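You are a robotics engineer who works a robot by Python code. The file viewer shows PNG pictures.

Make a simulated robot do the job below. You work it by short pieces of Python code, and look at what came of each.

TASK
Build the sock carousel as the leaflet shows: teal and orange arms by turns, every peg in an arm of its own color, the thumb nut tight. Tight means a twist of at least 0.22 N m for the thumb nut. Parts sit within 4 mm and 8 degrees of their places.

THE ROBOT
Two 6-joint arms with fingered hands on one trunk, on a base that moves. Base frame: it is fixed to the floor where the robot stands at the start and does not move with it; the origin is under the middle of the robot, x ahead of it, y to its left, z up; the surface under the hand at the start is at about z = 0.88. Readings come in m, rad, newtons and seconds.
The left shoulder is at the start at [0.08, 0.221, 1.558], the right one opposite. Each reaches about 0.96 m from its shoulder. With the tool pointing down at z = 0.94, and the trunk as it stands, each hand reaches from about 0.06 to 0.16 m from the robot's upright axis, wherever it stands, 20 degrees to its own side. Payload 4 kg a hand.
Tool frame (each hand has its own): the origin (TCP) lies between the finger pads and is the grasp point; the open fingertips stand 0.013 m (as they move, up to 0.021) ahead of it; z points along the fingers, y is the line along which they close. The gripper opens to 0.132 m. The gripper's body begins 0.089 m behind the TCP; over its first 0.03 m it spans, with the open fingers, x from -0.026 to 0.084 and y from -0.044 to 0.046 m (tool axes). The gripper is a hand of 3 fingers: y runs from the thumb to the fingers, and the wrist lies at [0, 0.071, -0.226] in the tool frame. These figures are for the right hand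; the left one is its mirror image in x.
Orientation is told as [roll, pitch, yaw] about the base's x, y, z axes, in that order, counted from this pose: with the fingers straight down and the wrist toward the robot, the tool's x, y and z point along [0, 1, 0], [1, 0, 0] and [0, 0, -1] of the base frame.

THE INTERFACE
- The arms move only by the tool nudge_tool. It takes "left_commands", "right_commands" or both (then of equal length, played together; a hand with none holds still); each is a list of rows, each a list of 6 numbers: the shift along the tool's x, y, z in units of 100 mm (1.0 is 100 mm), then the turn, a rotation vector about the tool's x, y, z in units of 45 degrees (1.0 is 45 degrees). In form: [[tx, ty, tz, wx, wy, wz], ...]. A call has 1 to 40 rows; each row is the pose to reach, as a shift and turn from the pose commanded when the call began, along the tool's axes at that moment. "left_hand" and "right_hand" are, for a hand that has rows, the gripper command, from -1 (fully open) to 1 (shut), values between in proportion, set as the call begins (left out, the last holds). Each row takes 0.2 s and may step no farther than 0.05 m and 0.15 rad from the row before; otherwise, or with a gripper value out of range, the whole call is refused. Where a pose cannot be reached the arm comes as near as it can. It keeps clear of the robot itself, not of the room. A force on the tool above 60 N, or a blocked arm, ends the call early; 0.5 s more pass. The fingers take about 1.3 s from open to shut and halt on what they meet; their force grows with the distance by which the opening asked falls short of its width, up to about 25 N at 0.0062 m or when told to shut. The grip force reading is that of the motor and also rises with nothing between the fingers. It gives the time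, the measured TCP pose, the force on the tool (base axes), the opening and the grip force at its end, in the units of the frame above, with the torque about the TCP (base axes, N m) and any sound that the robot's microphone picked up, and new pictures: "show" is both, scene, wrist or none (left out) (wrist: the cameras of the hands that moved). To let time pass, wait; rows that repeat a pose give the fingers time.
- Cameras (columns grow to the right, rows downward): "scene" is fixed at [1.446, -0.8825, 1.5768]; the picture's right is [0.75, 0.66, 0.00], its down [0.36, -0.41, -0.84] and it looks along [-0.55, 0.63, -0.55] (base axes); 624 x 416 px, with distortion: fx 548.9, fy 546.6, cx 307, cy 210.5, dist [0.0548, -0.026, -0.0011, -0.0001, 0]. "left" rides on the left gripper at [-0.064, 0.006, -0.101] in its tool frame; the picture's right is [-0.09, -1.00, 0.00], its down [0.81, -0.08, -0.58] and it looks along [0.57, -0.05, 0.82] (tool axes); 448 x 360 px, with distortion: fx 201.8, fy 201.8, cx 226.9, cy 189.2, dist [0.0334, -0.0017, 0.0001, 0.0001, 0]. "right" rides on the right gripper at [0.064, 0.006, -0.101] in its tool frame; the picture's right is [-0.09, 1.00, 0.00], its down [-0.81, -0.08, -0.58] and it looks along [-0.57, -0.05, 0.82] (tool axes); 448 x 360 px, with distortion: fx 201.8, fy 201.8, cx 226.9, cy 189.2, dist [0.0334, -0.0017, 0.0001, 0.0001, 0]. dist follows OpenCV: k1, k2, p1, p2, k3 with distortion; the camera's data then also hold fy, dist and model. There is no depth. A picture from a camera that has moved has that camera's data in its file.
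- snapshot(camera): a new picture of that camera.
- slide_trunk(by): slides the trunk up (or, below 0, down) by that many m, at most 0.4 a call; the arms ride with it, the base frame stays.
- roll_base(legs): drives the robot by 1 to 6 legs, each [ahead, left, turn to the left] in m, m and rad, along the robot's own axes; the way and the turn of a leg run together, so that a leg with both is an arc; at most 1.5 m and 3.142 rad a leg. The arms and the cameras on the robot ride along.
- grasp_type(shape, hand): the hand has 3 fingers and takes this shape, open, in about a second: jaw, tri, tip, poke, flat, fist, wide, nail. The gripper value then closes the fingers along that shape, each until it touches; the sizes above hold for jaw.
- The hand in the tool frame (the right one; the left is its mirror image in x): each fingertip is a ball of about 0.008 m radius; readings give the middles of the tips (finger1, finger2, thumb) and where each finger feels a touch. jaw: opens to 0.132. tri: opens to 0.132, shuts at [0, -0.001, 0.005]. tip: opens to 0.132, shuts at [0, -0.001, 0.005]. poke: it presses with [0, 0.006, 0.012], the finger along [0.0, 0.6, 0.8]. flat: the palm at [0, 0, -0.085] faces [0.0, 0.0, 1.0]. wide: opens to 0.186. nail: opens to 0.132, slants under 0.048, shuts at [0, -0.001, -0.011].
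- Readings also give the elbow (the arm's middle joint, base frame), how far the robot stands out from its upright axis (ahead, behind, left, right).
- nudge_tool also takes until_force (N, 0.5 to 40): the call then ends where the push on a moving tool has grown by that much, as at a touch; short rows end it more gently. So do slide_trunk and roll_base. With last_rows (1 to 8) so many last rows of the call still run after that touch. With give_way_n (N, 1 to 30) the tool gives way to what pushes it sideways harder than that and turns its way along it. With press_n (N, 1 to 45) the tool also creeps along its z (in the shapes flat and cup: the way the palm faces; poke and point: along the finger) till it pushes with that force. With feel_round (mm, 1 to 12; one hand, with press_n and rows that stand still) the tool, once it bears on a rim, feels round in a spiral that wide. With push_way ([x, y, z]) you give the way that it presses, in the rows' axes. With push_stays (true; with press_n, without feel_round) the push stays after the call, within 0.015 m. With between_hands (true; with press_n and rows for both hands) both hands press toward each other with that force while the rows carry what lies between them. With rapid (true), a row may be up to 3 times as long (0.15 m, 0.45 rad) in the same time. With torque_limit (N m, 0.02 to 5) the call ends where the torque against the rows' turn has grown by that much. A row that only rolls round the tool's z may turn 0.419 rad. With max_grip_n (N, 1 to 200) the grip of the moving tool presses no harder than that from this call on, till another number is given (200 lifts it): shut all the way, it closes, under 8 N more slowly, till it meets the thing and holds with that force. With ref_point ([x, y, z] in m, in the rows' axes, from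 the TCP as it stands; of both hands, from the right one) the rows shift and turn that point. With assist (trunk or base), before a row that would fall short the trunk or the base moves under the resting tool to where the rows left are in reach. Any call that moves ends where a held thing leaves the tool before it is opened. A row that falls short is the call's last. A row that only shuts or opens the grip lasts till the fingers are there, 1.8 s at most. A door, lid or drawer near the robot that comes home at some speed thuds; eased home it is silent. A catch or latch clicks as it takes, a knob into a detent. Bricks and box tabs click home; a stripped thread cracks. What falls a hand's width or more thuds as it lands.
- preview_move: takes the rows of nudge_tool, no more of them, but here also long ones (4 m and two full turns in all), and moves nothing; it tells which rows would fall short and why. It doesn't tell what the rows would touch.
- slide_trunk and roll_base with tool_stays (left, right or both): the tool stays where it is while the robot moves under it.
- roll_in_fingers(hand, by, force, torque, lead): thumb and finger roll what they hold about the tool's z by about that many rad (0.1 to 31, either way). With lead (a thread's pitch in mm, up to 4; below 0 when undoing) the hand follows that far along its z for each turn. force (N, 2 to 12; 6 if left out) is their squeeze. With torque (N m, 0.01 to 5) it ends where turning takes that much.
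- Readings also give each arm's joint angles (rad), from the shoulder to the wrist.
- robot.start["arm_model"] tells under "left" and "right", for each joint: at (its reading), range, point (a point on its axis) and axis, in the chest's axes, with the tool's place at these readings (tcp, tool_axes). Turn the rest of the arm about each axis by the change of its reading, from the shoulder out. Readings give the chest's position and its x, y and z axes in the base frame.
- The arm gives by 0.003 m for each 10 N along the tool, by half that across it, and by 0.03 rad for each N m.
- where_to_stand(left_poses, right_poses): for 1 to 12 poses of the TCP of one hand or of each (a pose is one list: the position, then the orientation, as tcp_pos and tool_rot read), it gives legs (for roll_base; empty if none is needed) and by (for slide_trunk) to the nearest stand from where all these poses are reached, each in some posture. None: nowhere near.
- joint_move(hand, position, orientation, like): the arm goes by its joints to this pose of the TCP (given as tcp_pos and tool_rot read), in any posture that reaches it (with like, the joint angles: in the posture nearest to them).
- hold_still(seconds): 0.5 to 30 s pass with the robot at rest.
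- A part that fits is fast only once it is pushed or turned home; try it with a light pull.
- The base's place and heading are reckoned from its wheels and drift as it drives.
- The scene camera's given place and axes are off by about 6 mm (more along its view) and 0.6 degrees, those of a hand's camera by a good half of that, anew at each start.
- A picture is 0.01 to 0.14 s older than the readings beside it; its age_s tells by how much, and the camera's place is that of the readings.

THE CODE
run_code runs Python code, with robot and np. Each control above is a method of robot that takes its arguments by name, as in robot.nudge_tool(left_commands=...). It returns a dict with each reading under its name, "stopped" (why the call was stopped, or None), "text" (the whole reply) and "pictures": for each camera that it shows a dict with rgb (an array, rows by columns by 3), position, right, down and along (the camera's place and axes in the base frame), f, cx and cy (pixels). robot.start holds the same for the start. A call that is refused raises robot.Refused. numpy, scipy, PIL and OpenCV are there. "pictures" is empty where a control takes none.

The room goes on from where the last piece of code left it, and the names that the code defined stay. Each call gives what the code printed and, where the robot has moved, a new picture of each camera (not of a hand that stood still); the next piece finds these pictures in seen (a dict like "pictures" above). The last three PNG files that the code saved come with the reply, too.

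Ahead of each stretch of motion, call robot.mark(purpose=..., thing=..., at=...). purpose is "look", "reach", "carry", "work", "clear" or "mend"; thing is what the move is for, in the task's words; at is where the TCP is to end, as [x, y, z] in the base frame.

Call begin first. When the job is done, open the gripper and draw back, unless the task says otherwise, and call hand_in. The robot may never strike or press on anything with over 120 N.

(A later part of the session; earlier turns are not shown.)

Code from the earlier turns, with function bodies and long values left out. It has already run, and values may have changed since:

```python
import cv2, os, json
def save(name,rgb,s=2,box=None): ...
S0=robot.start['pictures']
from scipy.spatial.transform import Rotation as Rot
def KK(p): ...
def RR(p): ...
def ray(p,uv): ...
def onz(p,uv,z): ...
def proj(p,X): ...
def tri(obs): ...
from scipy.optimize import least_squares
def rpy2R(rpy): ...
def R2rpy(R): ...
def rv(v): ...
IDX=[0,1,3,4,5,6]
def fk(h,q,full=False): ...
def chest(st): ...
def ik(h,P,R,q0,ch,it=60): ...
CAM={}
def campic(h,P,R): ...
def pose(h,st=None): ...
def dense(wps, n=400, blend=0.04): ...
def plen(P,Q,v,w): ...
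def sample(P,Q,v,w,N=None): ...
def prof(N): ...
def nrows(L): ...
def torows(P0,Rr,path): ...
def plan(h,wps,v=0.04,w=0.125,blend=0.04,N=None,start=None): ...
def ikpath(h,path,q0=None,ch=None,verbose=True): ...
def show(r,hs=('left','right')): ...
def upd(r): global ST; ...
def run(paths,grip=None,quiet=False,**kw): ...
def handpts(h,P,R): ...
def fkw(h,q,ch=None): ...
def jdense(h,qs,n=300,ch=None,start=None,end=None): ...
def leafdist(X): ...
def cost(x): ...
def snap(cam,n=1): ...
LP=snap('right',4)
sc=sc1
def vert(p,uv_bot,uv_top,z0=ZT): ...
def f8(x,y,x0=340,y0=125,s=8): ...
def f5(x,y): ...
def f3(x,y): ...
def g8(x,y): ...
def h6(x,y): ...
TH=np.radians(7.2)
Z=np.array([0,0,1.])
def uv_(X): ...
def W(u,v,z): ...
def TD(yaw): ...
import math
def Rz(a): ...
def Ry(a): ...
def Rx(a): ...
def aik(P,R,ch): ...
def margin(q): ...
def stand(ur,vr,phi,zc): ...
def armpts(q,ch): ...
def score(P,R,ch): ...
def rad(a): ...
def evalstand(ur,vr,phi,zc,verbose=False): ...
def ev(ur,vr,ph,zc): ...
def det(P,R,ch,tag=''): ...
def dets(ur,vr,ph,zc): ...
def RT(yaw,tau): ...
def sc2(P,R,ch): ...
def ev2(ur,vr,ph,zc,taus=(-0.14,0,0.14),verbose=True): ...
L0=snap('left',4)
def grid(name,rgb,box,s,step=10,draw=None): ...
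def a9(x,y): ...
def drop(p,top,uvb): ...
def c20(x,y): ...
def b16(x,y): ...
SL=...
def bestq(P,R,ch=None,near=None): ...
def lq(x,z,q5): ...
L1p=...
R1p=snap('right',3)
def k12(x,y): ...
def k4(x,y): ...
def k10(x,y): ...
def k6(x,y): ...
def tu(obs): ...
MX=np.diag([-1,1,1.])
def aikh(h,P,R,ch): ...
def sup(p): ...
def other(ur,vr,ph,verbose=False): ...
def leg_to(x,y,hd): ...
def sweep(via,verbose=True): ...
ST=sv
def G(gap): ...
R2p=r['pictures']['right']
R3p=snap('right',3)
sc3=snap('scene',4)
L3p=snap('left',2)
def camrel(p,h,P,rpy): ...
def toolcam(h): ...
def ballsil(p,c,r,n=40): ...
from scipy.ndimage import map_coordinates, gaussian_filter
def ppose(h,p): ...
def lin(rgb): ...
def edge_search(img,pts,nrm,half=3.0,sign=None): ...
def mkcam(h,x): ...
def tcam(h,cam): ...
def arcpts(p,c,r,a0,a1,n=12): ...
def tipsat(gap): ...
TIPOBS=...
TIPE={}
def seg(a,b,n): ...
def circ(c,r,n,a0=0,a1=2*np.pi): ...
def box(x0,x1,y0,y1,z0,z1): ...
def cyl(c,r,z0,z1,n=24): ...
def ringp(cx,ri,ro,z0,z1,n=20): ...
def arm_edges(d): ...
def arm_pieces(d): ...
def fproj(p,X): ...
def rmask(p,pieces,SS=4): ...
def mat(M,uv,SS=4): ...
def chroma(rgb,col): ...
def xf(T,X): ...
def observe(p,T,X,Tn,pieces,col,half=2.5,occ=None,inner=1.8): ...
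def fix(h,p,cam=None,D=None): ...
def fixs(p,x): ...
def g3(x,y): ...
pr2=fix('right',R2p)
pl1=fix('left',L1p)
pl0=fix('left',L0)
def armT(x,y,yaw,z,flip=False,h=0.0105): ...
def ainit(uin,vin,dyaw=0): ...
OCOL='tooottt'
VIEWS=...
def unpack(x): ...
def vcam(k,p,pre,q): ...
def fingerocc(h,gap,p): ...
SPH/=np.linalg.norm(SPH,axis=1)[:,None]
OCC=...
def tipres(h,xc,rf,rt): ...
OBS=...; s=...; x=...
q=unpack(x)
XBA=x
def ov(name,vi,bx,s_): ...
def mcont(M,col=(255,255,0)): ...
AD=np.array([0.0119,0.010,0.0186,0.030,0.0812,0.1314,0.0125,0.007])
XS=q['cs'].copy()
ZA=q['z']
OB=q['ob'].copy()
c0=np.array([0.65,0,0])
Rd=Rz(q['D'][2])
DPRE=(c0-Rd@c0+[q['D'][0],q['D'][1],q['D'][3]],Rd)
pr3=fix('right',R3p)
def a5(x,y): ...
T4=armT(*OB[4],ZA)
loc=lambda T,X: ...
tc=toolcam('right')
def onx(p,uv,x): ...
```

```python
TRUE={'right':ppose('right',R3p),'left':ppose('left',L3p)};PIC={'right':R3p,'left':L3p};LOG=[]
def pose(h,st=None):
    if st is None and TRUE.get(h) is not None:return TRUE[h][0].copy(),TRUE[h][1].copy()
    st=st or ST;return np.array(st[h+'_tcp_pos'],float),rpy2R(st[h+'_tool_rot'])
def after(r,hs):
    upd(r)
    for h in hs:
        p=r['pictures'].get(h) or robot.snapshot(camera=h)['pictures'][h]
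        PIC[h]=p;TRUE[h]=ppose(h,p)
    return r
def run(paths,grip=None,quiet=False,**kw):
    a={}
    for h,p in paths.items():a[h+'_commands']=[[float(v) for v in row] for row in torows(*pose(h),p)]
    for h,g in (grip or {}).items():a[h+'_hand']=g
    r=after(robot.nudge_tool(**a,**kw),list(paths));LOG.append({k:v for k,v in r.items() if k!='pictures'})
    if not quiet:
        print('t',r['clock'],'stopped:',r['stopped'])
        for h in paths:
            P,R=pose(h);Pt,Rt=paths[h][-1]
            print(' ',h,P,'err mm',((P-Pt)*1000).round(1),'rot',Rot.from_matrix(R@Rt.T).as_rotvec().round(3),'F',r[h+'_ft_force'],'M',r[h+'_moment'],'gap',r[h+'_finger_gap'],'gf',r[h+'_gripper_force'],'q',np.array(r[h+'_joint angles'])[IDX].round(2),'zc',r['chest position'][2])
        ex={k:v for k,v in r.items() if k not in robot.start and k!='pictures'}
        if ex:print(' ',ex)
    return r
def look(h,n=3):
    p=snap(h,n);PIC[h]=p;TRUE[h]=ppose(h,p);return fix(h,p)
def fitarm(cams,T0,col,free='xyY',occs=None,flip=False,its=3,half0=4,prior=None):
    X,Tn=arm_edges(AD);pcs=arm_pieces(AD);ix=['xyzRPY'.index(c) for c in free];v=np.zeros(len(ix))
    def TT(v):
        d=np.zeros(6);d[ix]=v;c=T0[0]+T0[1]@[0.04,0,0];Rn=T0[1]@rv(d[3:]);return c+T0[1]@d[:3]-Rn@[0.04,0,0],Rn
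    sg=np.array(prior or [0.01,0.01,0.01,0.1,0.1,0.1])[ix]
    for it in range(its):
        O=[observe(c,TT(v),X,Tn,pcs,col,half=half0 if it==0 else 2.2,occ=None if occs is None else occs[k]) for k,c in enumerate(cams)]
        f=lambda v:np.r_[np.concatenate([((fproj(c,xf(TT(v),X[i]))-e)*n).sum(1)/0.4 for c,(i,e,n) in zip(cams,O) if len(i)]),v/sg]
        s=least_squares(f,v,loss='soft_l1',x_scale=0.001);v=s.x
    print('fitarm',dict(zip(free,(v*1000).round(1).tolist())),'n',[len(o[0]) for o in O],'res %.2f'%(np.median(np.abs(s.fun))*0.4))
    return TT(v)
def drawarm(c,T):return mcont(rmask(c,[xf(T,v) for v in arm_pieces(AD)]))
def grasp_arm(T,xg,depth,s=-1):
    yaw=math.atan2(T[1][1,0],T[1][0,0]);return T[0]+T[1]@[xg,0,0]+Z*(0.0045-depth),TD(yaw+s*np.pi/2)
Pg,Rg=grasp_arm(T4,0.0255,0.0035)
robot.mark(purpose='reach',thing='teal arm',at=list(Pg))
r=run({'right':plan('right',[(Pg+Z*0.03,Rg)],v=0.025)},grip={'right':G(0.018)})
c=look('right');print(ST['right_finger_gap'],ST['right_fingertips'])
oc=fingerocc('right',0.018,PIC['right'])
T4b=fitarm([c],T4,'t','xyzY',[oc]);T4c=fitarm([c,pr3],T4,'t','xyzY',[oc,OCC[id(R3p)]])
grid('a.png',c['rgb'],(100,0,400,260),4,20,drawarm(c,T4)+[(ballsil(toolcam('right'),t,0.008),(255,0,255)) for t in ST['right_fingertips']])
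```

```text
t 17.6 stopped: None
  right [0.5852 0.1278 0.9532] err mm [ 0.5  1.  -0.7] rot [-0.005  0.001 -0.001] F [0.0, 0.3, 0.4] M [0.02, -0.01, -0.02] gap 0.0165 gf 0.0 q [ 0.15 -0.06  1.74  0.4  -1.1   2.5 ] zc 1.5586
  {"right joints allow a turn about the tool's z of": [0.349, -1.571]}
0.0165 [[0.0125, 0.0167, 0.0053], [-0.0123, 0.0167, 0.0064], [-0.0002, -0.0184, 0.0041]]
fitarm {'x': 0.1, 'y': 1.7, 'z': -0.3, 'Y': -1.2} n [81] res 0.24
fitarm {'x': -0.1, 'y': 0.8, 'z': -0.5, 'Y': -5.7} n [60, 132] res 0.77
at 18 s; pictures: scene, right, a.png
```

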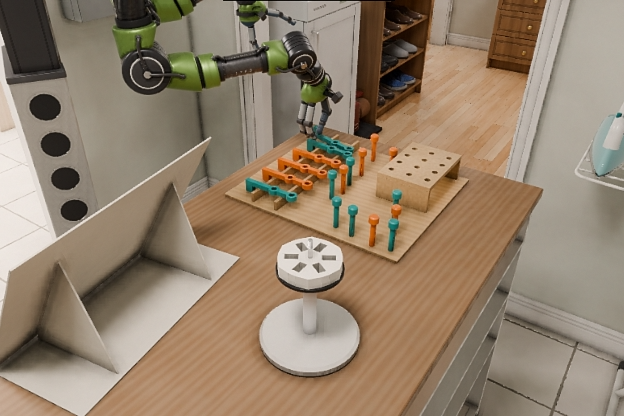

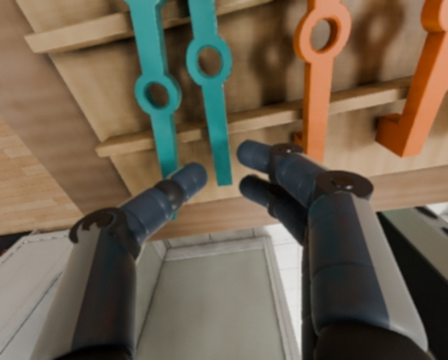

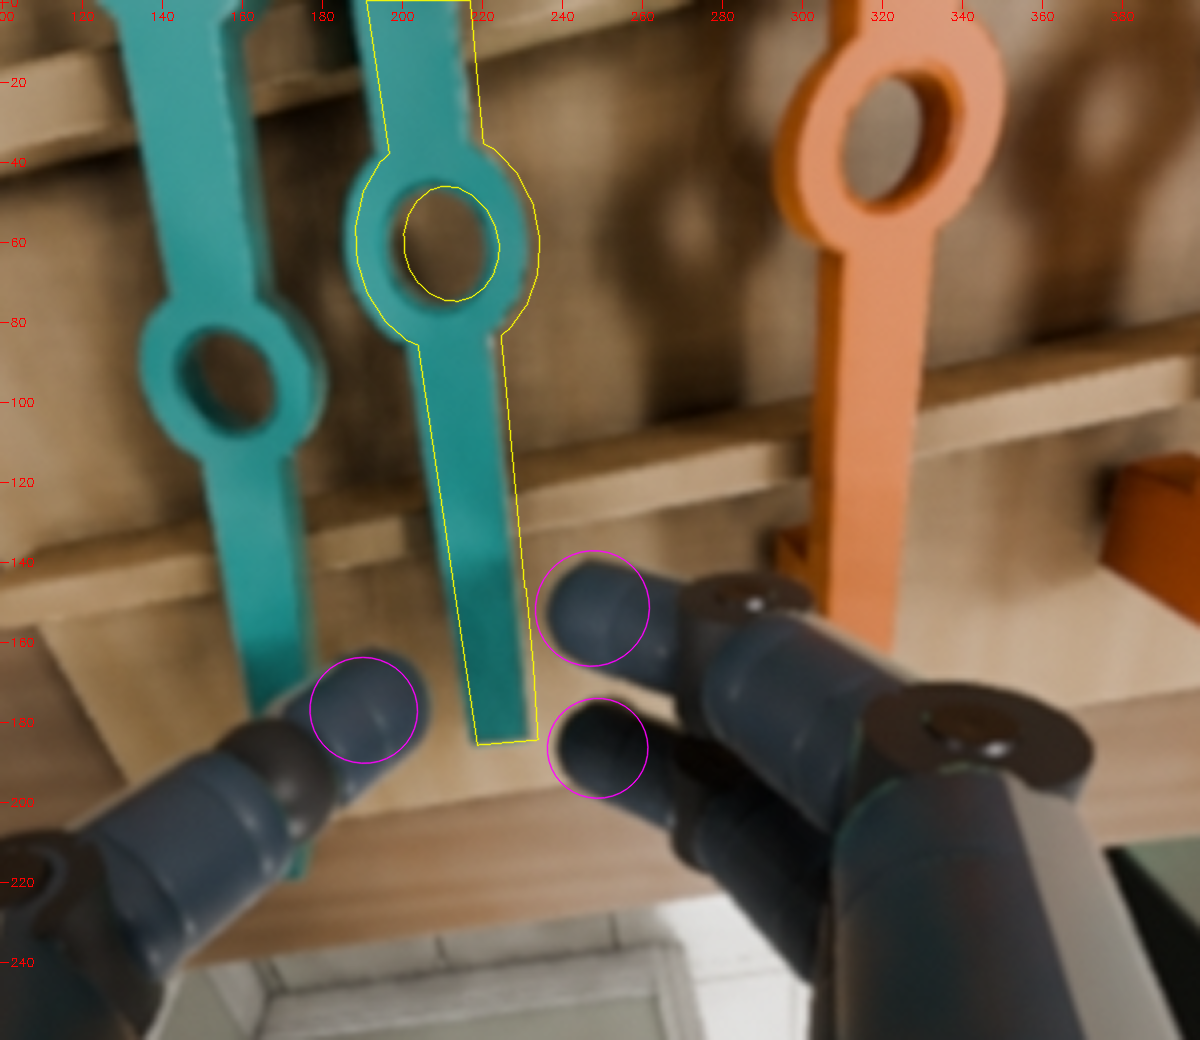

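```python
R4p=PIC['right'];print(ST['right_tcp_pos'],ST['right_tool_rot'],'pic',ppose('right',R4p)[0],R2rpy(ppose('right',R4p)[1]),'fk',fkw('right',ST['right_joint angles'])[0],'target',Pg+Z*0.03,R2rpy(Rg))
def tipsat(gap):return [[0.012,gap/2+0.0075,0.005],[-0.012,gap/2+0.0075,0.005],[0,-gap/2-0.009,0.004]]
TIPOBS['right']=[(R4p,tipsat(0.0185),[(110,250),(110,250),(-40,110)]),(R3p,tipsat(0.0503),[(120,250),(110,250),(-40,110)]),(R1p,tipsat(0.1322),[(130,200),(120,200),(0,120)]),(LP,tipsat(0.1322),[(90,200),(100,200),(0,120)])]
TIPOBS['left']=[(p,[np.array(c)@MX for c in tipsat(0.1325)],a) for p,_,a in TIPOBS['left']]
for h,x0 in(('right',np.r_[XC_right[:6],0.0075,0.009]),('left',np.r_[XC_left[:6],0.0075,0.009])):
    x=np.array(x0,float)
    for it in range(3):
        E=[];tc=tcam(h,mkcam(h,x))
        for p,tips,arcs in TIPOBS[h]:
            for j,(c_,(a0,a1)) in enumerate(zip(tips,arcs)):
                P,N=arcpts(tc,c_,x[7 if j==2 else 6],a0,a1);off,g=edge_search(lin(p['rgb']),P,N,3 if it<1 else 2);E+=[(np.array(c_),pp+o*n) for pp,n,o,gg in zip(P,N,off,g) if gg>0.05]
        Cs=np.array([e[0] for e in E]);Un=cv2.undistortPoints(np.array([[e[1]] for e in E]),KK(S0[h]),S0[h]['dist'])[:,0];Dn=np.c_[Un,np.ones(len(Un))];Dn/=np.linalg.norm(Dn,axis=1)[:,None];TIPE[h]=(Cs,Dn)
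        x=least_squares(lambda x:np.r_[tipres(h,x,x[6],x[7])*0.4,x[:3]/0.0035,x[3:6]/0.005],x,loss='soft_l1').x
    print(h,x,np.median(np.abs(tipres(h,x,x[6],x[7])))*0.3)
VIEWS.append(('right',R4p,0,[2,3,4,5]));OCC[id(R4p)]=oc
def pert(c,d):
    c=dict(c);Rn=rv(d[3:6]);piv=c['position']+0.12*c['along']
    c.update(position=piv+Rn@(c['position']-piv)+d[:3],right=Rn@c['right'],down=Rn@c['down'],along=Rn@c['along']);return c
x=np.r_[XBA,np.zeros(6*len(VIEWS))]
def cams(x):
    q=unpack(x);return [pert(vcam(k,p,pre,q),x[56+6*i:62+6*i]) if k!='s' else vcam(k,p,pre,q) for i,(k,p,pre,_) in enumerate(VIEWS)]
for it in range(3):
    q=unpack(x);X,Tn=arm_edges(q['d']);pcs=arm_pieces(q['d']);OBS=[];cs=cams(x)
    for vi,(k,p,pre,obs) in enumerate(VIEWS):
        for j in obs:
            i,e,n=observe(cs[vi],armT(*q['ob'][j],q['z'],j==5,q['d'][1]),X,Tn,pcs,OCOL[j],half=(4 if it<1 else 2) if k!='s' else 2,occ=OCC.get(id(p)),inner=1.8 if k!='s' else 1.2);OBS.append((vi,j,i,e,n))
    def bres(x):
        q=unpack(x);X,_=arm_edges(q['d']);cs=cams(x)
        r=[((fproj(cs[vi],xf(armT(*q['ob'][j],q['z'],j==5,q['d'][1]),X[i]))-e)*n).sum(1)/0.5 for vi,j,i,e,n in OBS if len(i)]
        pri=np.r_[q['cr'][:3]/0.0035,q['cr'][3:]/0.005,q['cl'][:3]/0.0035,q['cl'][3:]/0.005,q['cs'][:3]/0.007,q['cs'][3:]/0.008,q['D']/[0.01,0.01,0.01,0.001],(q['d']-AD)/0.002,(q['rt']-[.0075,.009,.0075,.009])/0.0004,(x[56:].reshape(-1,6)/[.0008,.0008,.0008,.0015,.0015,.0015]).ravel()]
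        return np.r_[np.concatenate(r),tipres('right',q['cr'],*q['rt'][:2])*0.8,tipres('left',q['cl'],*q['rt'][2:])*0.8,np.tile(pri,3)]
    s=least_squares(bres,x,loss='soft_l1',x_scale=0.001,max_nfev=10);x=s.x
q=unpack(x);XBA2=x
for k in q:print(k,q[k])
print(x[56:].reshape(-1,6)*1000,np.median(np.abs(s.fun)))
```

```text
[0.5853, 0.1279, 0.9535] [-0.001, -0.005, -1.546] pic [0.5852 0.1278 0.9532] [-0.0013 -0.0046 -1.5459] fk [0.5853 0.1245 0.9562] target [0.5847 0.1268 0.9538] [ 0.      0.     -1.5451]
right [-0.0016  0.0019  0.001  -0.0078  0.0075 -0.0013  0.0076  0.0086] 0.17082373249358884
left [ 0.0002 -0.0016 -0.006  -0.0034 -0.0026  0.0025  0.0075  0.009 ] 0.110870075877869
cr [-0.0023  0.0027  0.0006 -0.0007  0.0017  0.0015]
cl [ 0.0005 -0.0017 -0.0061 -0.0009 -0.0029  0.0033]
cs [ 0.0016 -0.004   0.0179 -0.0109  0.0031 -0.0105]
D [-0.0022  0.0004 -0.0033 -0.0003]
z 0.9228399642756251
d [0.012  0.01   0.0195 0.0302 0.081  0.1311 0.0125 0.007 ]
rt [0.0074 0.0088 0.0076 0.0089]
ob [[ 0.591  -0.1287  0.1204]
 [ 0.5833 -0.0675  0.1326]
 [ 0.5755 -0.0035  0.1265]
 [ 0.5677  0.0607  0.1156]
 [ 0.5596  0.1276  0.0306]
 [ 0.5454  0.1713 -0.1022]
 [ 0.5509  0.1889  0.1207]]
[[ 0.      0.     -0.      0.     -0.     -0.    ]
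 [-0.     -0.     -0.     -0.      0.     -0.    ]
 [-0.3734  0.8348  0.132   0.0962 -0.0417  0.1721]
 [ 0.0658 -0.8068 -0.2824 -0.0472  0.1755 -0.4153]
 [-0.1184  0.123   0.3609  0.8216 -0.1924  0.259 ]
 [ 0.2886  0.0653  0.3075  0.8372 -0.3944 -0.3755]
 [ 0.1059 -0.1997 -1.2316 -1.6849  0.3929 -0.2492]
 [-0.1887  0.8863 -0.2094  0.0248  0.5083 -0.2331]
 [ 0.1816 -0.7603  0.3342 -0.0818 -0.3788  0.3195]] 0.5091559576297704
at 18 s; pictures: none, as the robot has not moved
```

```python
CAM['right']=mkcam('right',q['cr']);CAM['left']=mkcam('left',q['cl']);XS=q['cs'].copy();ZA=0.9228;OB=q['ob'].copy();QB=q
AD=np.array([0.0119,0.010,0.0195,0.0302,0.081,0.131,0.0125,0.007])
Rd=Rz(q['D'][2]);DPRE=(c0-Rd@c0+[q['D'][0],q['D'][1],q['D'][3]],Rd)
c=fix('right',R4p);T4=fitarm([c],armT(*OB[4],ZA),'t','xyzY',[oc],prior=[.01,.01,.001,1,1,.1])
Pg,Rg=grasp_arm(T4,0.0255,0.0035);Pg=Pg+Rg@[0,0.0007+0.0005,0];print(Pg-pose('right')[0])
r=run({'right':plan('right',[(Pg,Rg)],v=0.008)},until_force=3)
c=look('right');grid('a.png',c['rgb'],(100,0,400,260),4,20,drawarm(c,T4));print(r['text'])
```

```text
fitarm {'x': -0.1, 'y': 0.8, 'z': 0.2, 'Y': -1.5} n [82] res 0.28
[-0.0001  0.0002 -0.0292]
t 19.7 stopped: stopped in row 6 (right hand): the force on the tool changed by as much as was asked; the commanded pose now lies on the row's line, as far along as the tool got
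  right [0.5839 0.1288 0.9268] err mm [-1.1  0.7  2.8] rot [ 0.006  0.001 -0.004] F [0.9, -0.3, 0.5] M [-0.01, 0.01, 0.02] gap 0.0165 gf 0.1 q [ 0.15 -0.06  1.66  0.42 -1.02  2.46] zc 1.5585
  {"right joints allow a turn about the tool's z of": [0.349, -1.745], 'stopped in row 6 (right hand)': "the force on the tool changed by as much as was asked; the commanded pose now lies on the row's line, as far along as the tool got"}
clock: 19.7
left_tcp_pos: [0.1901, 0.3905, 1.0654]
left_tool_rot: [-0.003, -0.7, 1.18]
left_ft_force: [0.7, 0.4, 0.1]
left_moment: [0.0, 0.01, -0.02]
left_finger_gap: 0.132
left_gripper_force: 0.0
left_shape: jaw
left_fingertips: [[-0.0122, 0.074, 0.0047], [0.0117, 0.0745, 0.0048], [0.0005, -0.0759, 0.0046]]
left_joint angles: [-0.002, 0.129, 0.0, 1.827, 0.002, -1.957, 0.003]
left_elbow: [0.027, -0.0018, 1.1912]
right_tcp_pos: [0.5851, 0.1297, 0.927]
right_tool_rot: [0.0, 0.003, -1.546]
right_ft_force: [0.9, -0.3, 0.5]
right_moment: [-0.01, 0.01, 0.02]
right_finger_gap: 0.0165
right_gripper_force: 0.1
right_shape: jaw
right_fingertips: [[0.0125, 0.0167, 0.0053], [-0.0123, 0.0167, 0.0064], [-0.0002, -0.0184, 0.0041]]
right_joint angles: [0.15, -0.063, 0.0, 1.662, 0.422, -1.018, 2.457]
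right_elbow: [0.41, -0.2352, 1.1801]
right joints allow a turn about the tool's z of: [0.349, -1.745]
trunk travel left (down, up): [-0.811, 0.029]
robot x, y, heading: [0.1655, -0.2391, 1.179]
stands out: [0.662, 0.29, 0.292, 0.334]
chest position: [0.1688, -0.2377, 1.5585]
chest axes: [[0.3829, 0.9238, -0.0021], [-0.9238, 0.3829, 0.0002], [0.001, 0.0019, 1.0]]
stopped in row 6 (right hand): the force on the tool changed by as much as was asked; the commanded pose now lies on the row's line, as far along as the tool got
at 20 s; pictures: scene, right, a.png
```

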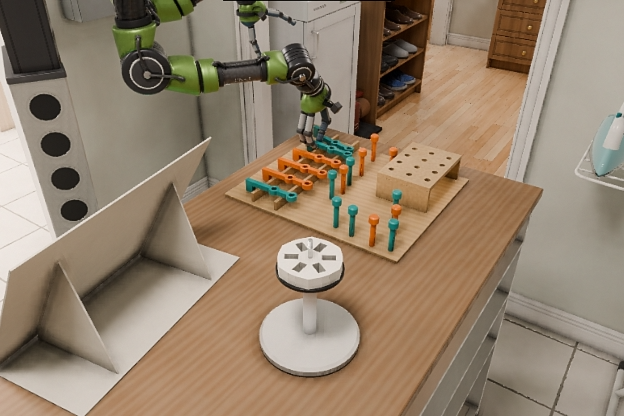

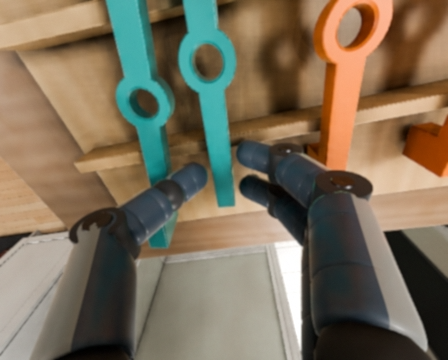

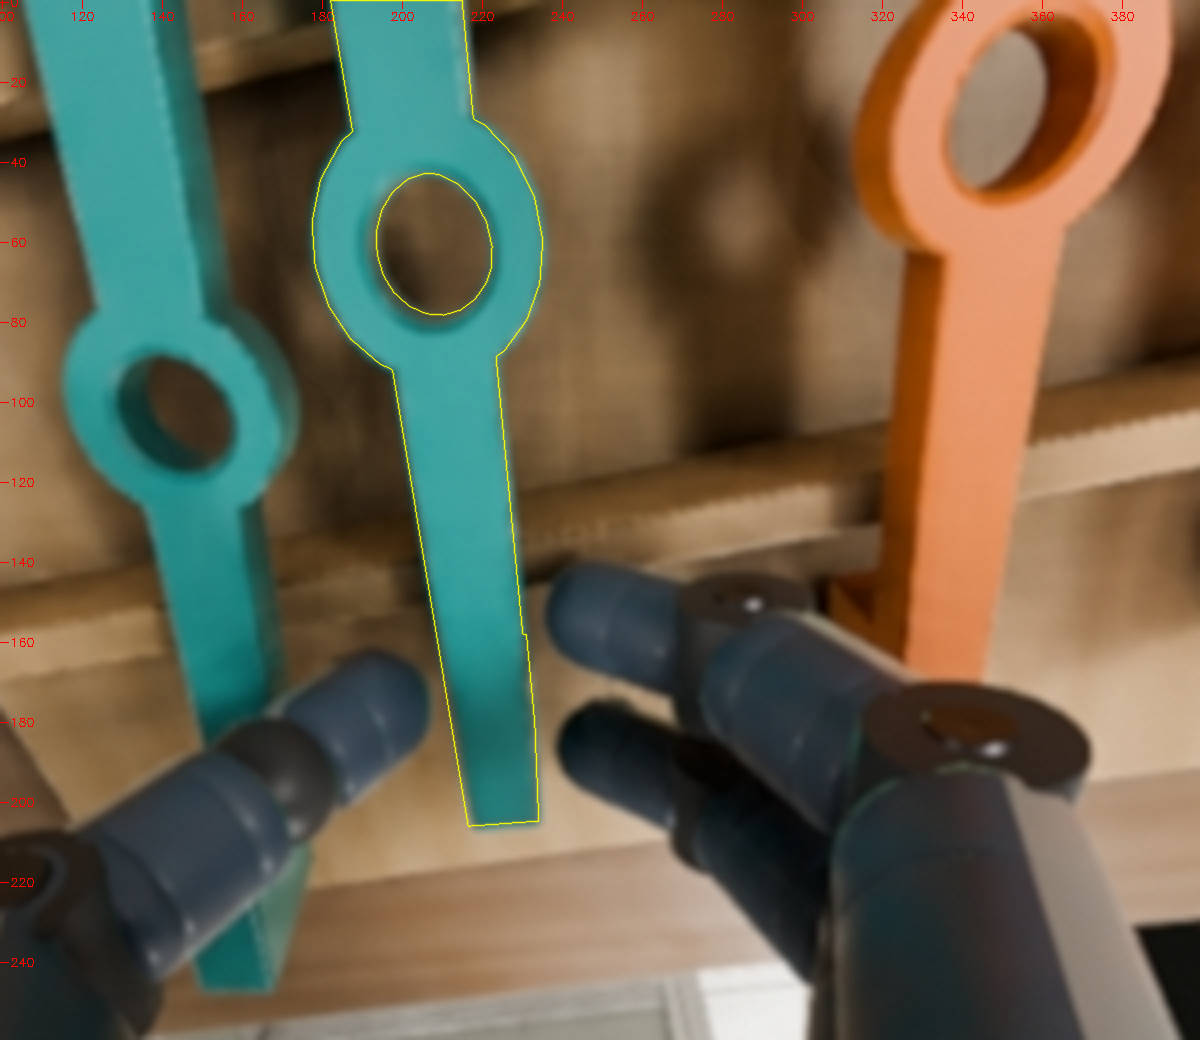

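```python
T4n=fitarm([c],T4,'t','xyzY',[oc]);T5=armT(*OB[5],ZA,True,0.010)
c4=fix('right',R4p)
T5a=fitarm([c4],T5,'t','xyzY',[oc]);T5b=fitarm([c],T5,'t','xyzY',[oc]);T5c=fitarm([c],T5,'t','xyzRY',[oc])
P,R=pose('right');tl=lambda T:(R.T@(T[0]-P),Rot.from_matrix(R.T@T[1]).as_euler('xyz'))
print(tl(T4n),tl(T5b))
print('rail',[loc(T4n,onz(c,f8(*p,100,0,4),T4n[0][2]-0.01)).round(4) for p in[(620,510),(620,550),(800,488),(800,527),(330,545),(330,585)]])
grid('a.png',c['rgb'],(100,80,330,260),6,20,drawarm(c,T5b))
s_=snap('scene',4);grid('b.png',s_['rgb'],(285,110,365,170),14,10)
```

```text
fitarm {'x': -0.0, 'y': -0.4, 'z': 0.9, 'Y': 4.0} n [69] res 0.37
fitarm {'x': 0.2, 'y': -0.0, 'z': -1.8, 'Y': -0.1} n [53] res 0.23
fitarm {'x': 0.0, 'y': -0.2, 'z': -0.7, 'Y': -3.2} n [54] res 0.32
fitarm {'x': -0.0, 'y': -0.1, 'z': -0.7, 'R': -23.1, 'Y': -2.9} n [54] res 0.25
(array([-0.0244,  0.0002,  0.0029]), array([ 3.1354,  0.0007, -0.0076])) (array([-0.0374, -0.0435,  0.0136]), array([-0.0061,  0.0015,  0.1244]))
rail [array([ 0.0479, -0.021 , -0.01  ]), array([ 0.042 , -0.0209, -0.01  ]), array([ 0.0483, -0.0458, -0.01  ]), array([ 0.0428, -0.0464, -0.01  ]), array([ 0.0469,  0.0208, -0.01  ]), array([ 0.0409,  0.0222, -0.01  ])]
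at 20 s; pictures: a.png, b.png
```

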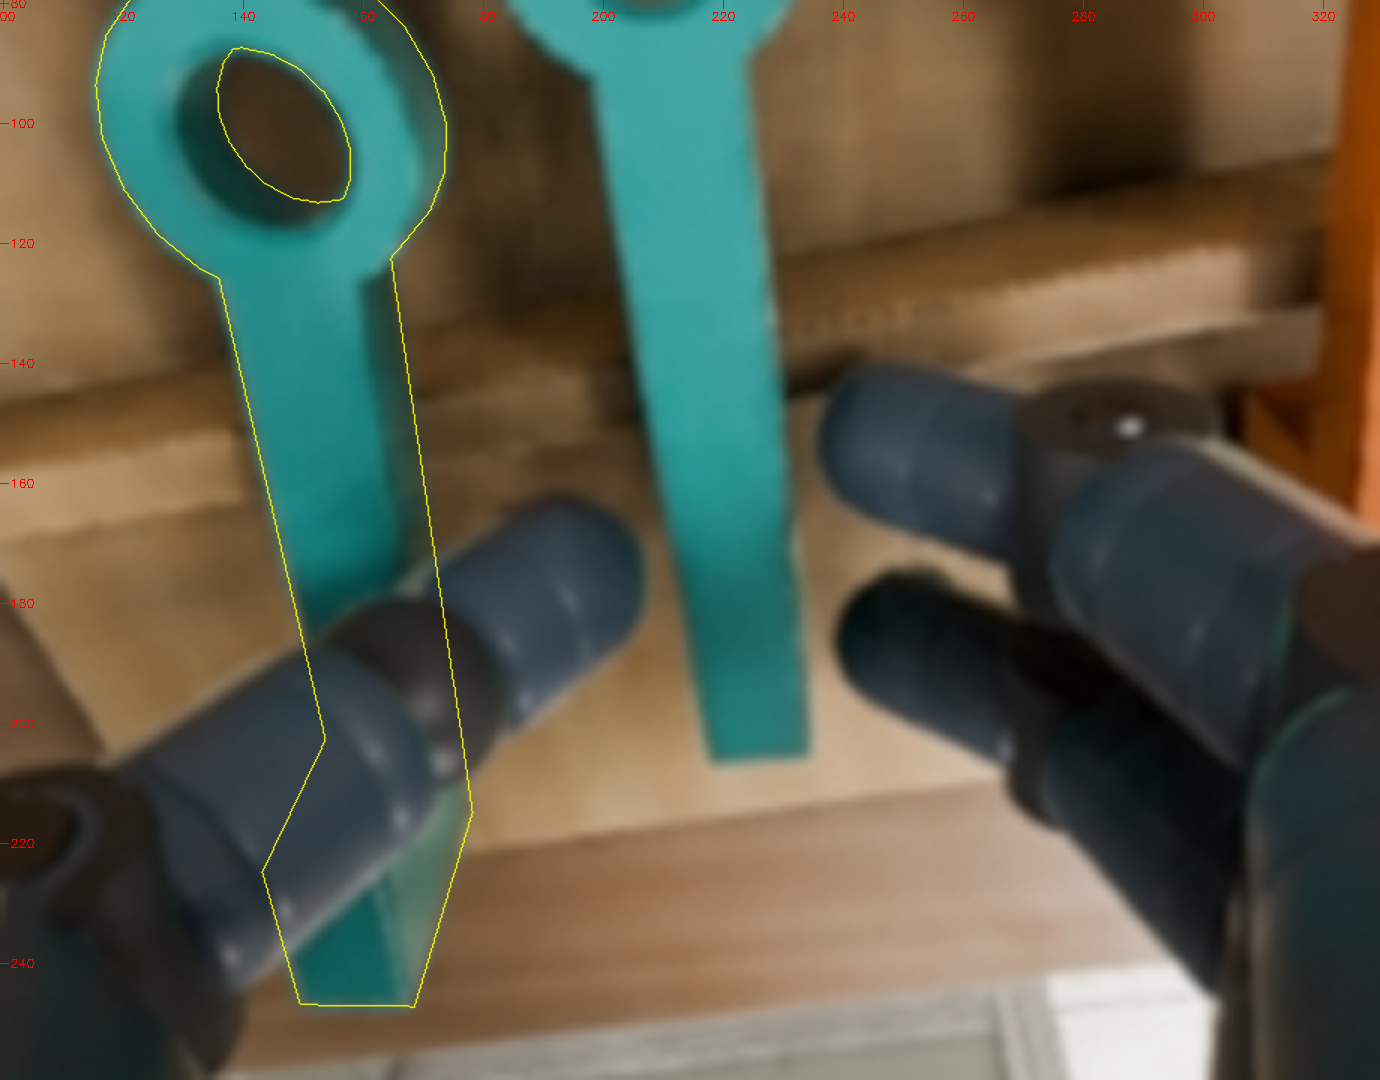

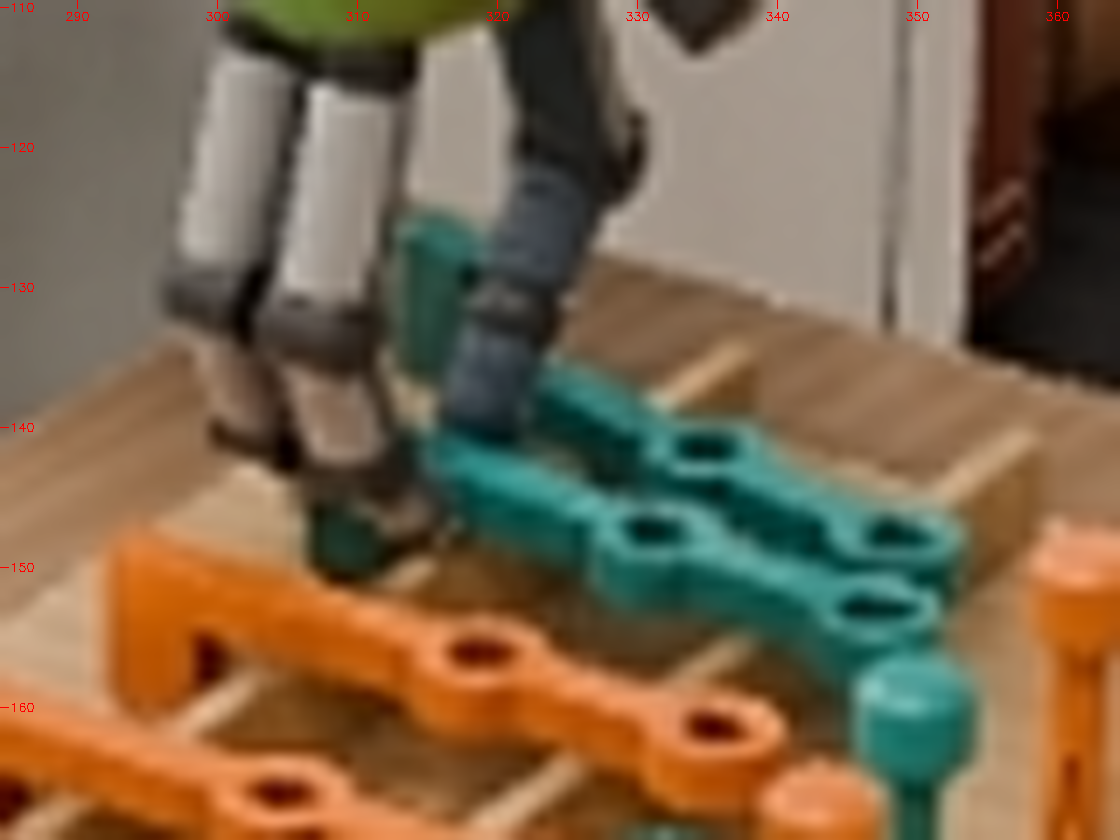

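```python
P,R=pose('right')
r=run({'right':[(P+R@[-0.002,0.0005,0],R),(P+R@[-0.003,0.0007,0.0013],R),(P+R@[-0.003,0.0007,0.0027],R)]},until_force=4)
c=look('right');T4n=fitarm([c],T4,'t','xyzY',[oc]);P,R=pose('right');print(tl(T4n),ST['right_fingertips'])
```

```text
t 21.1 stopped: stopped in row 3 (right hand): the force on the tool changed by as much as was asked; the commanded pose now lies on the row's line, as far along as the tool got
  right [0.5826 0.1276 0.9264] err mm [ 1.7 -0.4  2.3] rot [-0.001 -0.001  0.001] F [0.4, 0.2, -0.5] M [0.02, 0.04, 0.0] gap 0.0171 gf 0.2 q [ 0.15 -0.07  1.67  0.42 -1.02  2.46] zc 1.5585
  {"right joints allow a turn about the tool's z of": [0.349, -1.745], 'stopped in row 3 (right hand)': "the force on the tool changed by as much as was asked; the commanded pose now lies on the row's line, as far along as the tool got"}
fitarm {'x': 1.2, 'y': -0.4, 'z': 1.1, 'Y': 1.0} n [70] res 0.34
(array([-0.0219, -0.0011,  0.0023]), array([ 3.136 , -0.0005, -0.0035])) [[0.012, 0.0168, 0.0048], [-0.0123, 0.0167, 0.0064], [-0.0002, -0.0184, 0.0041]]
at 21 s; pictures: scene
```

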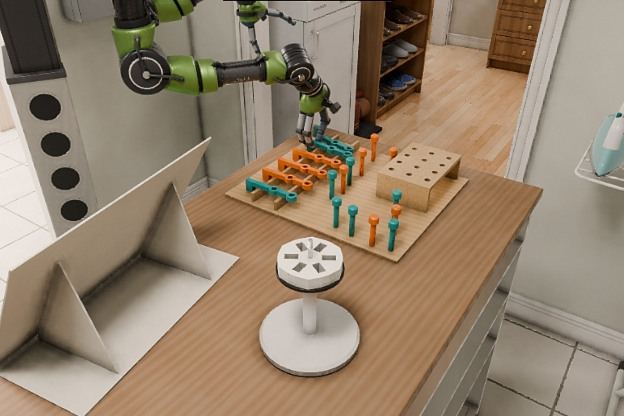

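```python
P,R=pose('right');P=P+R@[0,-0.0005,0]
robot.mark(purpose='carry',thing='teal arm',at=list(P+Z*0.06))
r=run({'right':[(P,R)]*3},grip={'right':1},max_grip_n=20);print(ST['right_fingertips'])
if 0.008<r['right_finger_gap']<0.015:
    P,R=pose('right');r=run({'right':plan('right',[(P+Z*0.06,R)],v=0.02)})
c=look('right');print(ST['right_fingertips']);oc=fingerocc('right',0.012,PIC['right']);P,R=pose('right')
def tomat(T,h='right'):P,R=pose(h);return R.T@(T[0]-P),R.T@T[1]
def fromtool(T,h='right',ps=None):P,R=ps or pose(h);return P+R@T[0],R@T[1]
def tcp_pic(h='right'):
    d=toolcam(h);d['rgb']=PIC[h]['rgb'];return d
def pr(T):return (T[0]*1000).round(1),np.degrees(Rot.from_matrix(T[1]@Rx(np.pi)).as_rotvec()).round(2)
H0=(np.array([-0.0219,-0.0005,0.0023]),Rx(np.pi))
H=fitarm([tcp_pic()],H0,'t','xyzRPY',[oc],prior=[.003,.003,.002,.05,.03,.03]);print(pr(H))
grid('a.png',c['rgb'],(100,0,400,260),4,20,drawarm(tcp_pic(),H))
s_=snap('scene',4);grid('b.png',s_['rgb'],(280,85,380,165),12,10,drawarm(fixs(s_,XS),fromtool(H)))
```

```text
t 22.5 stopped: None
  right [0.5821 0.1278 0.9261] err mm [-0.5 -0.3 -0.3] rot [ 0.001  0.    -0.001] F [0.2, 0.0, 0.0] M [0.01, -0.03, -0.03] gap 0.0088 gf 20.2 q [ 0.14 -0.07  1.66  0.42 -1.01  2.46] zc 1.5586
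  {'left_mean force': [0.07, 0.11, 0.11], 'right_mean force': [-0.11, -0.06, 0.43], 'right_touch': [[0.012, 0.0068, 0.0054], [-0.0111, 0.007, 0.0052], [0.0001, -0.0049, 0.0026]], "right joints allow a turn about the tool's z of": [0.349, -1.745]}
[[0.0117, 0.0113, 0.0047], [-0.0123, 0.0125, 0.0055], [-0.0006, -0.0103, 0.0035]]
t 24.1 stopped: None
  right [0.5817 0.1295 0.9868] err mm [-0.3  1.7  0.6] rot [ 0.001  0.    -0.   ] F [-0.2, -0.9, -0.7] M [0.04, 0.0, -0.01] gap 0.0088 gf 19.9 q [ 0.14 -0.07  1.84  0.39 -1.17  2.54] zc 1.5586
  {'right_touch': [[0.0118, 0.007, 0.0035], [-0.0105, 0.0075, 0.0053], [0.0, -0.0042, 0.0025]], "right joints allow a turn about the tool's z of": [0.349, -1.396]}
[[0.0117, 0.0113, 0.0047], [-0.0123, 0.0125, 0.0055], [-0.0006, -0.0103, 0.0035]]
fitarm {'x': 0.2, 'y': -1.9, 'z': 0.4, 'R': 99.0, 'P': 18.9, 'Y': -21.5} n [51] res 0.17
(array([-21.7,   0.5,   1.1]), array([ 5.67, -1.08,  1.23]))
at 24 s; pictures: scene, right, a.png, b.png
```

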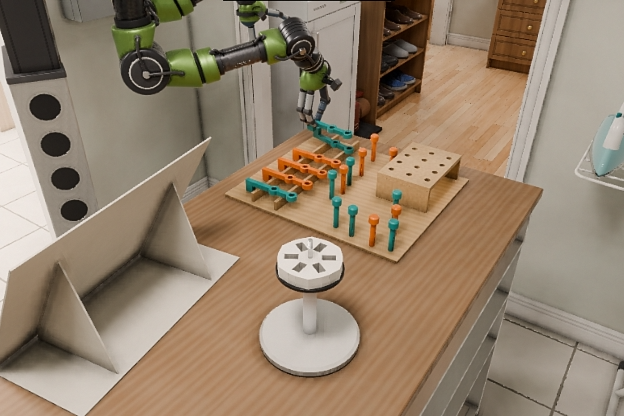

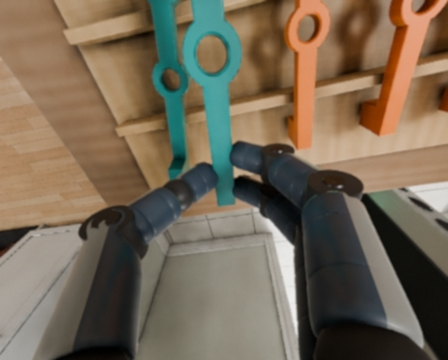

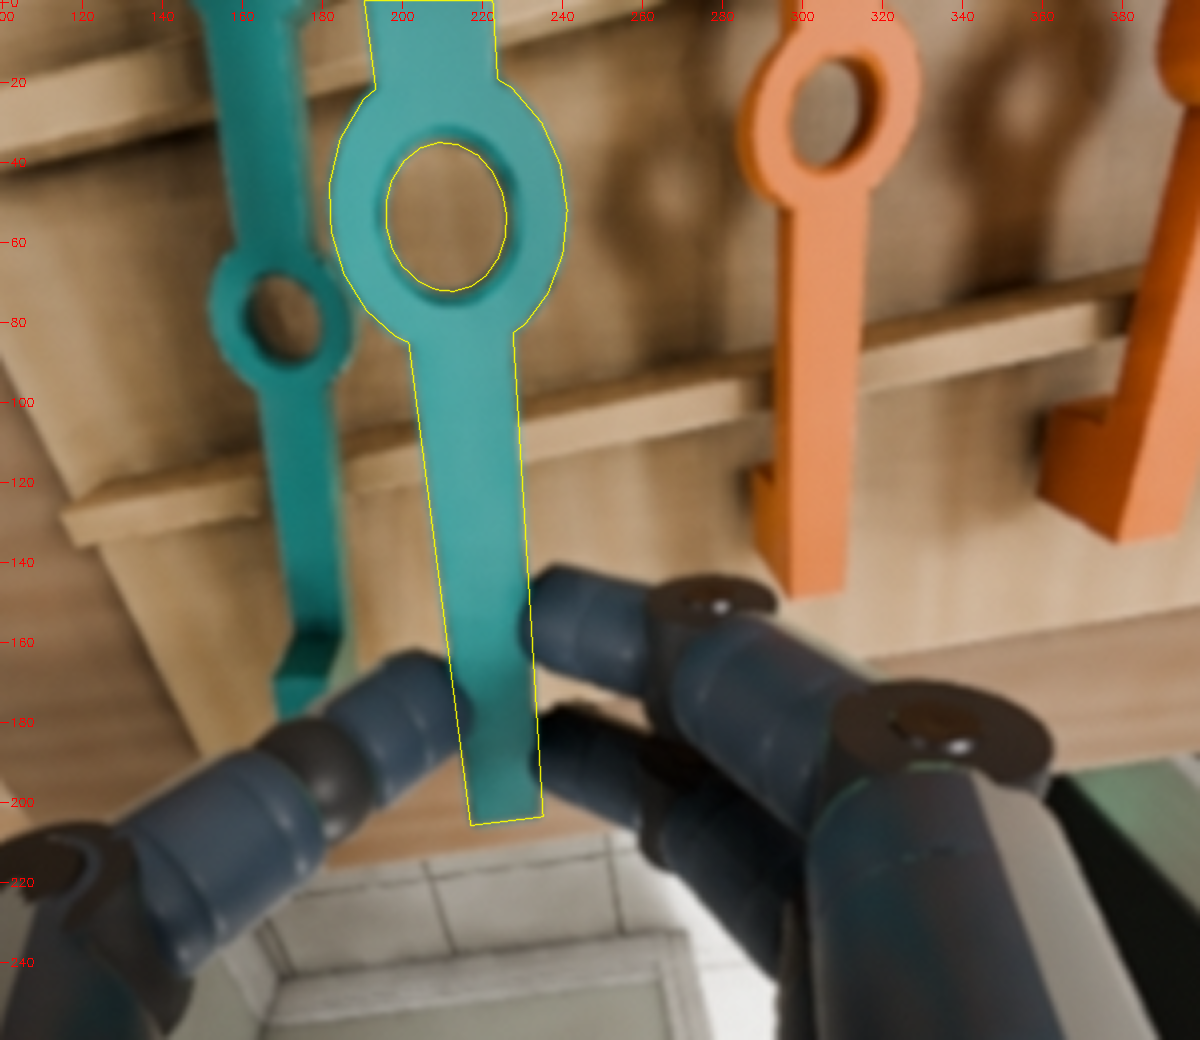

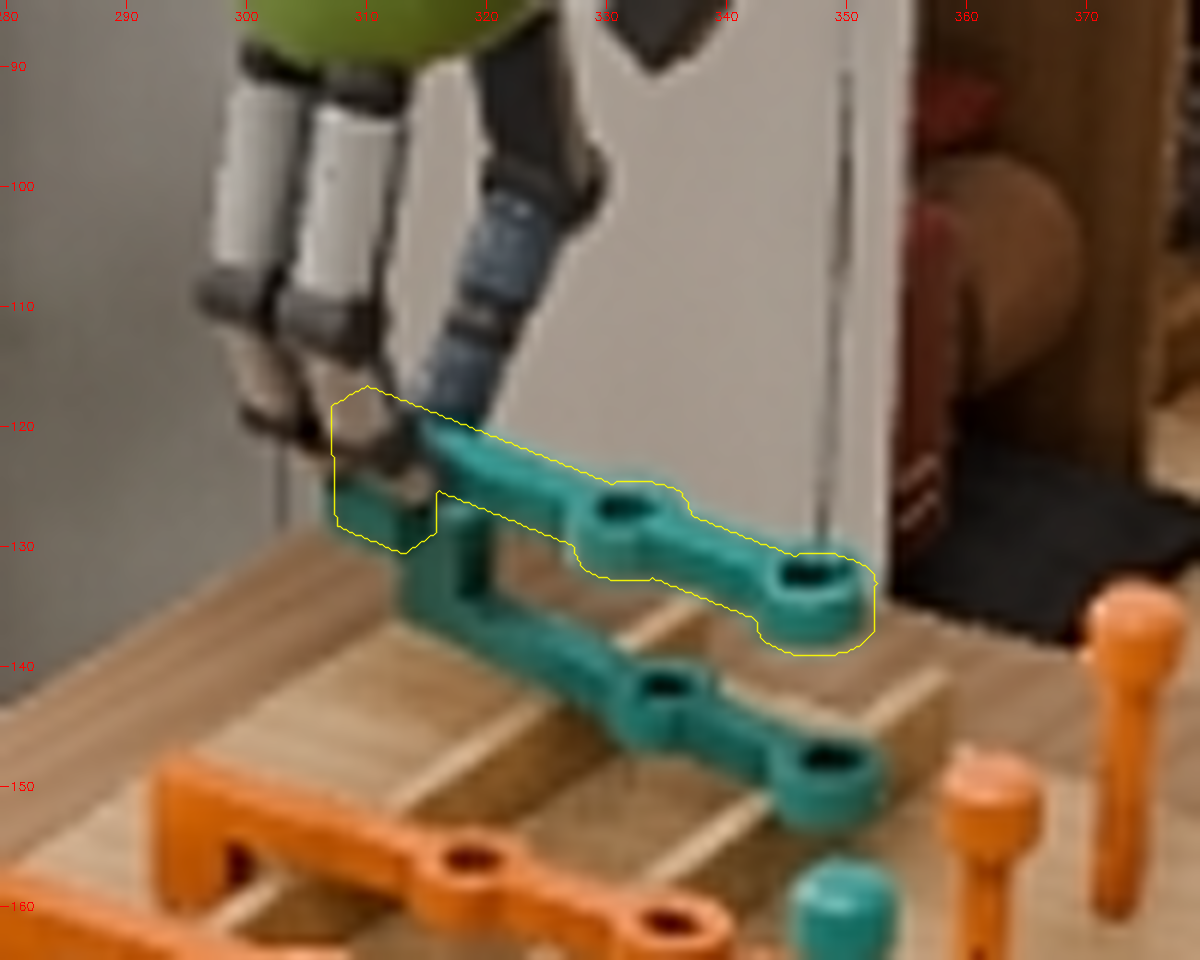

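```python
scf=fixs(sc3,XS)
print('table z by tray corner',tri([(fixs(sc,XS),(225,195)),(fix('right',S0['right'],D=DPRE),(155.3,79)),(fix('right',R2p,D=DPRE),f8(975,187,0,120,6))]))
B,Tp=vert(scf,h6(417,665),h6(423,218),0.894);print(B,Tp)
HD=np.array([0.018,0.040,0.0125])
def hub_edges(d):
    E=[];N=[]
    for k in range(6):
        Rk=Rz(k*np.pi/3);r0,r1,w=d
        for a,b,n,nn in(([r0,w/2,0],[r1,w/2,0],7,[0,1,0]),([r0,-w/2,0],[r1,-w/2,0],7,[0,-1,0]),([r0,-w/2,0],[r0,w/2,0],4,[-1,0,0]),([r1,-w/2,0],[r1,w/2,0],4,[1,0,0])):
            X,T=seg(a,b,n);E.append((X@Rk.T,T@Rk.T,np.tile(Rk@nn,(n,1))))
    return [np.concatenate([e[i] for e in E]) for i in range(3)]
def hub_obs(c,T,d,half,occ=None,skip=()):
    X,Tn,N=hub_edges(d);Xw=xf(T,X);uv=fproj(c,Xw);t=fproj(c,Xw+Tn@T[1].T*1e-4)-uv;t/=np.linalg.norm(t,axis=1)[:,None];n=np.c_[-t[:,1],t[:,0]]
    n*=np.sign(((fproj(c,Xw+N@T[1].T*1e-4)-uv)*n).sum(1))[:,None];Hh,Wd=c['rgb'].shape[:2]
    ok=(uv[:,0]>4)&(uv[:,1]>4)&(uv[:,0]<Wd-5)&(uv[:,1]<Hh-5)&~np.isin(np.arange(len(X))//22,skip)
    stud=rmask(c,[xf(T,cyl([0,0],0.0042,0,0.034))]);ok&=~mat(stud,uv)&~mat(stud,uv+1.5*n)
    if occ is not None:ok&=~mat(occ,uv)&~mat(occ,uv+3*n)&~mat(occ,uv-2.5*n)
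    i=np.where(ok)[0];g_=(lin(c['rgb'])**1.5).mean(-1)
    off,g=edge_search(g_[...,None],uv[i],n[i],half,1);good=(g>0.018)&(np.abs(off)<half-0.2)
    return i[good],(uv[i]+off[:,None]*n[i])[good],n[i][good]
def fithub(cams,hv,free='xyY',occs=None,skip=(),dims=False,half0=4,zs=0.01,quiet=False):
    hv=np.r_[hv,HD].astype(float);h0=hv.copy();ix=['xyzY'.index(k) for k in free]+([4,5,6] if dims else [])
    def full(v):a=h0.copy();a[ix]=v;return a
    v=hv[ix]
    for it in range(4):
        a=full(v);O=[hub_obs(c,(a[:3],Rz(a[3])),a[4:],half0 if it<2 else 2,None if occs is None else occs[k],skip) for k,c in enumerate(cams)]
        def f(v):
            a=full(v);X=xf((a[:3],Rz(a[3])),hub_edges(a[4:])[0])
            return np.r_[np.concatenate([((fproj(c,X[i])-e)*n).sum(1)/0.4 for c,(i,e,n) in zip(cams,O) if len(i)]),(a[2]-h0[2])/zs]
        s=least_squares(f,v,loss='soft_l1',x_scale=0.001);v=s.x
    a=full(v)
    if not quiet:print('fithub',a[:3],'yaw %.2f'%np.degrees(a[3]),'d mm',((a[:3]-h0[:3])*1000).round(1),a[4:] if dims else '','n',[len(o[0]) for o in O],'res %.2f'%(np.median(np.abs(s.fun))*0.4))
    return a[:4] if not dims else a
def drawhub(c,hv,d=None,col=(255,0,0)):
    r0,r1,w=HD if d is None else d;o=[]
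    for k in range(6):o.append((fproj(c,xf((hv[:3],Rz(hv[3]+k*np.pi/3)),np.array([[r0,w/2,0],[r1,w/2,0],[r1,-w/2,0],[r0,-w/2,0],[r0,w/2,0]]))),col))
    return o
cc=np.mean([onz(scf,b16(*p),Tp[2]) for s_ in SL for p in s_],0)
a=fithub([scf],np.r_[cc,np.radians(37.5)],dims=True,half0=2);HV=a[:4];HD=a[4:]
grid('a.png',scf['rgb'],(270,230,352,300),12,10,drawhub(scf,HV))
def slotT(k,hv=None,dz=0):
    hv=HV if hv is None else hv;az=hv[3]+k*np.pi/3;return hv[:3]+rad(az)*((HD[0]+HD[1])/2-AD[2]/2)+Z*(AD[1]+dz),Rz(az)
def tool_for(T,H):R=T[1]@H[1].T;return T[0]-R@H[0],R
for dz in(0,0.035):det(*tool_for(slotT(5,dz=dz),H),chest(ST),'slot5')
```

```text
table z by tray corner (array([ 0.5557, -0.1713,  0.882 ]), [array([-0.3, -0.8]), array([ 2.4, -2.6]), array([ 1. , -1.1])])
[ 1.0109 -0.3784  0.894 ] [ 1.0105 -0.3787  1.0583]
fithub [ 1.0111 -0.3804  1.0583] yaw 38.60 d mm [-0.1  0.1  0. ] [0.0184 0.0401 0.0125] n [129] res 0.08
slot5 D 0.704 q [   1.46 -179.91  181.44    0.6    -1.49    1.6 ] mg -178.88 leaf 0.531 elbow [ 0.6  -0.4   1.84]
slot5 D 0.692 q [   1.46 -179.92  181.58    0.6    -1.59    1.66] mg -179.01 leaf 0.531 elbow [ 0.6  -0.41  1.83]
at 24 s; pictures: a.png
```

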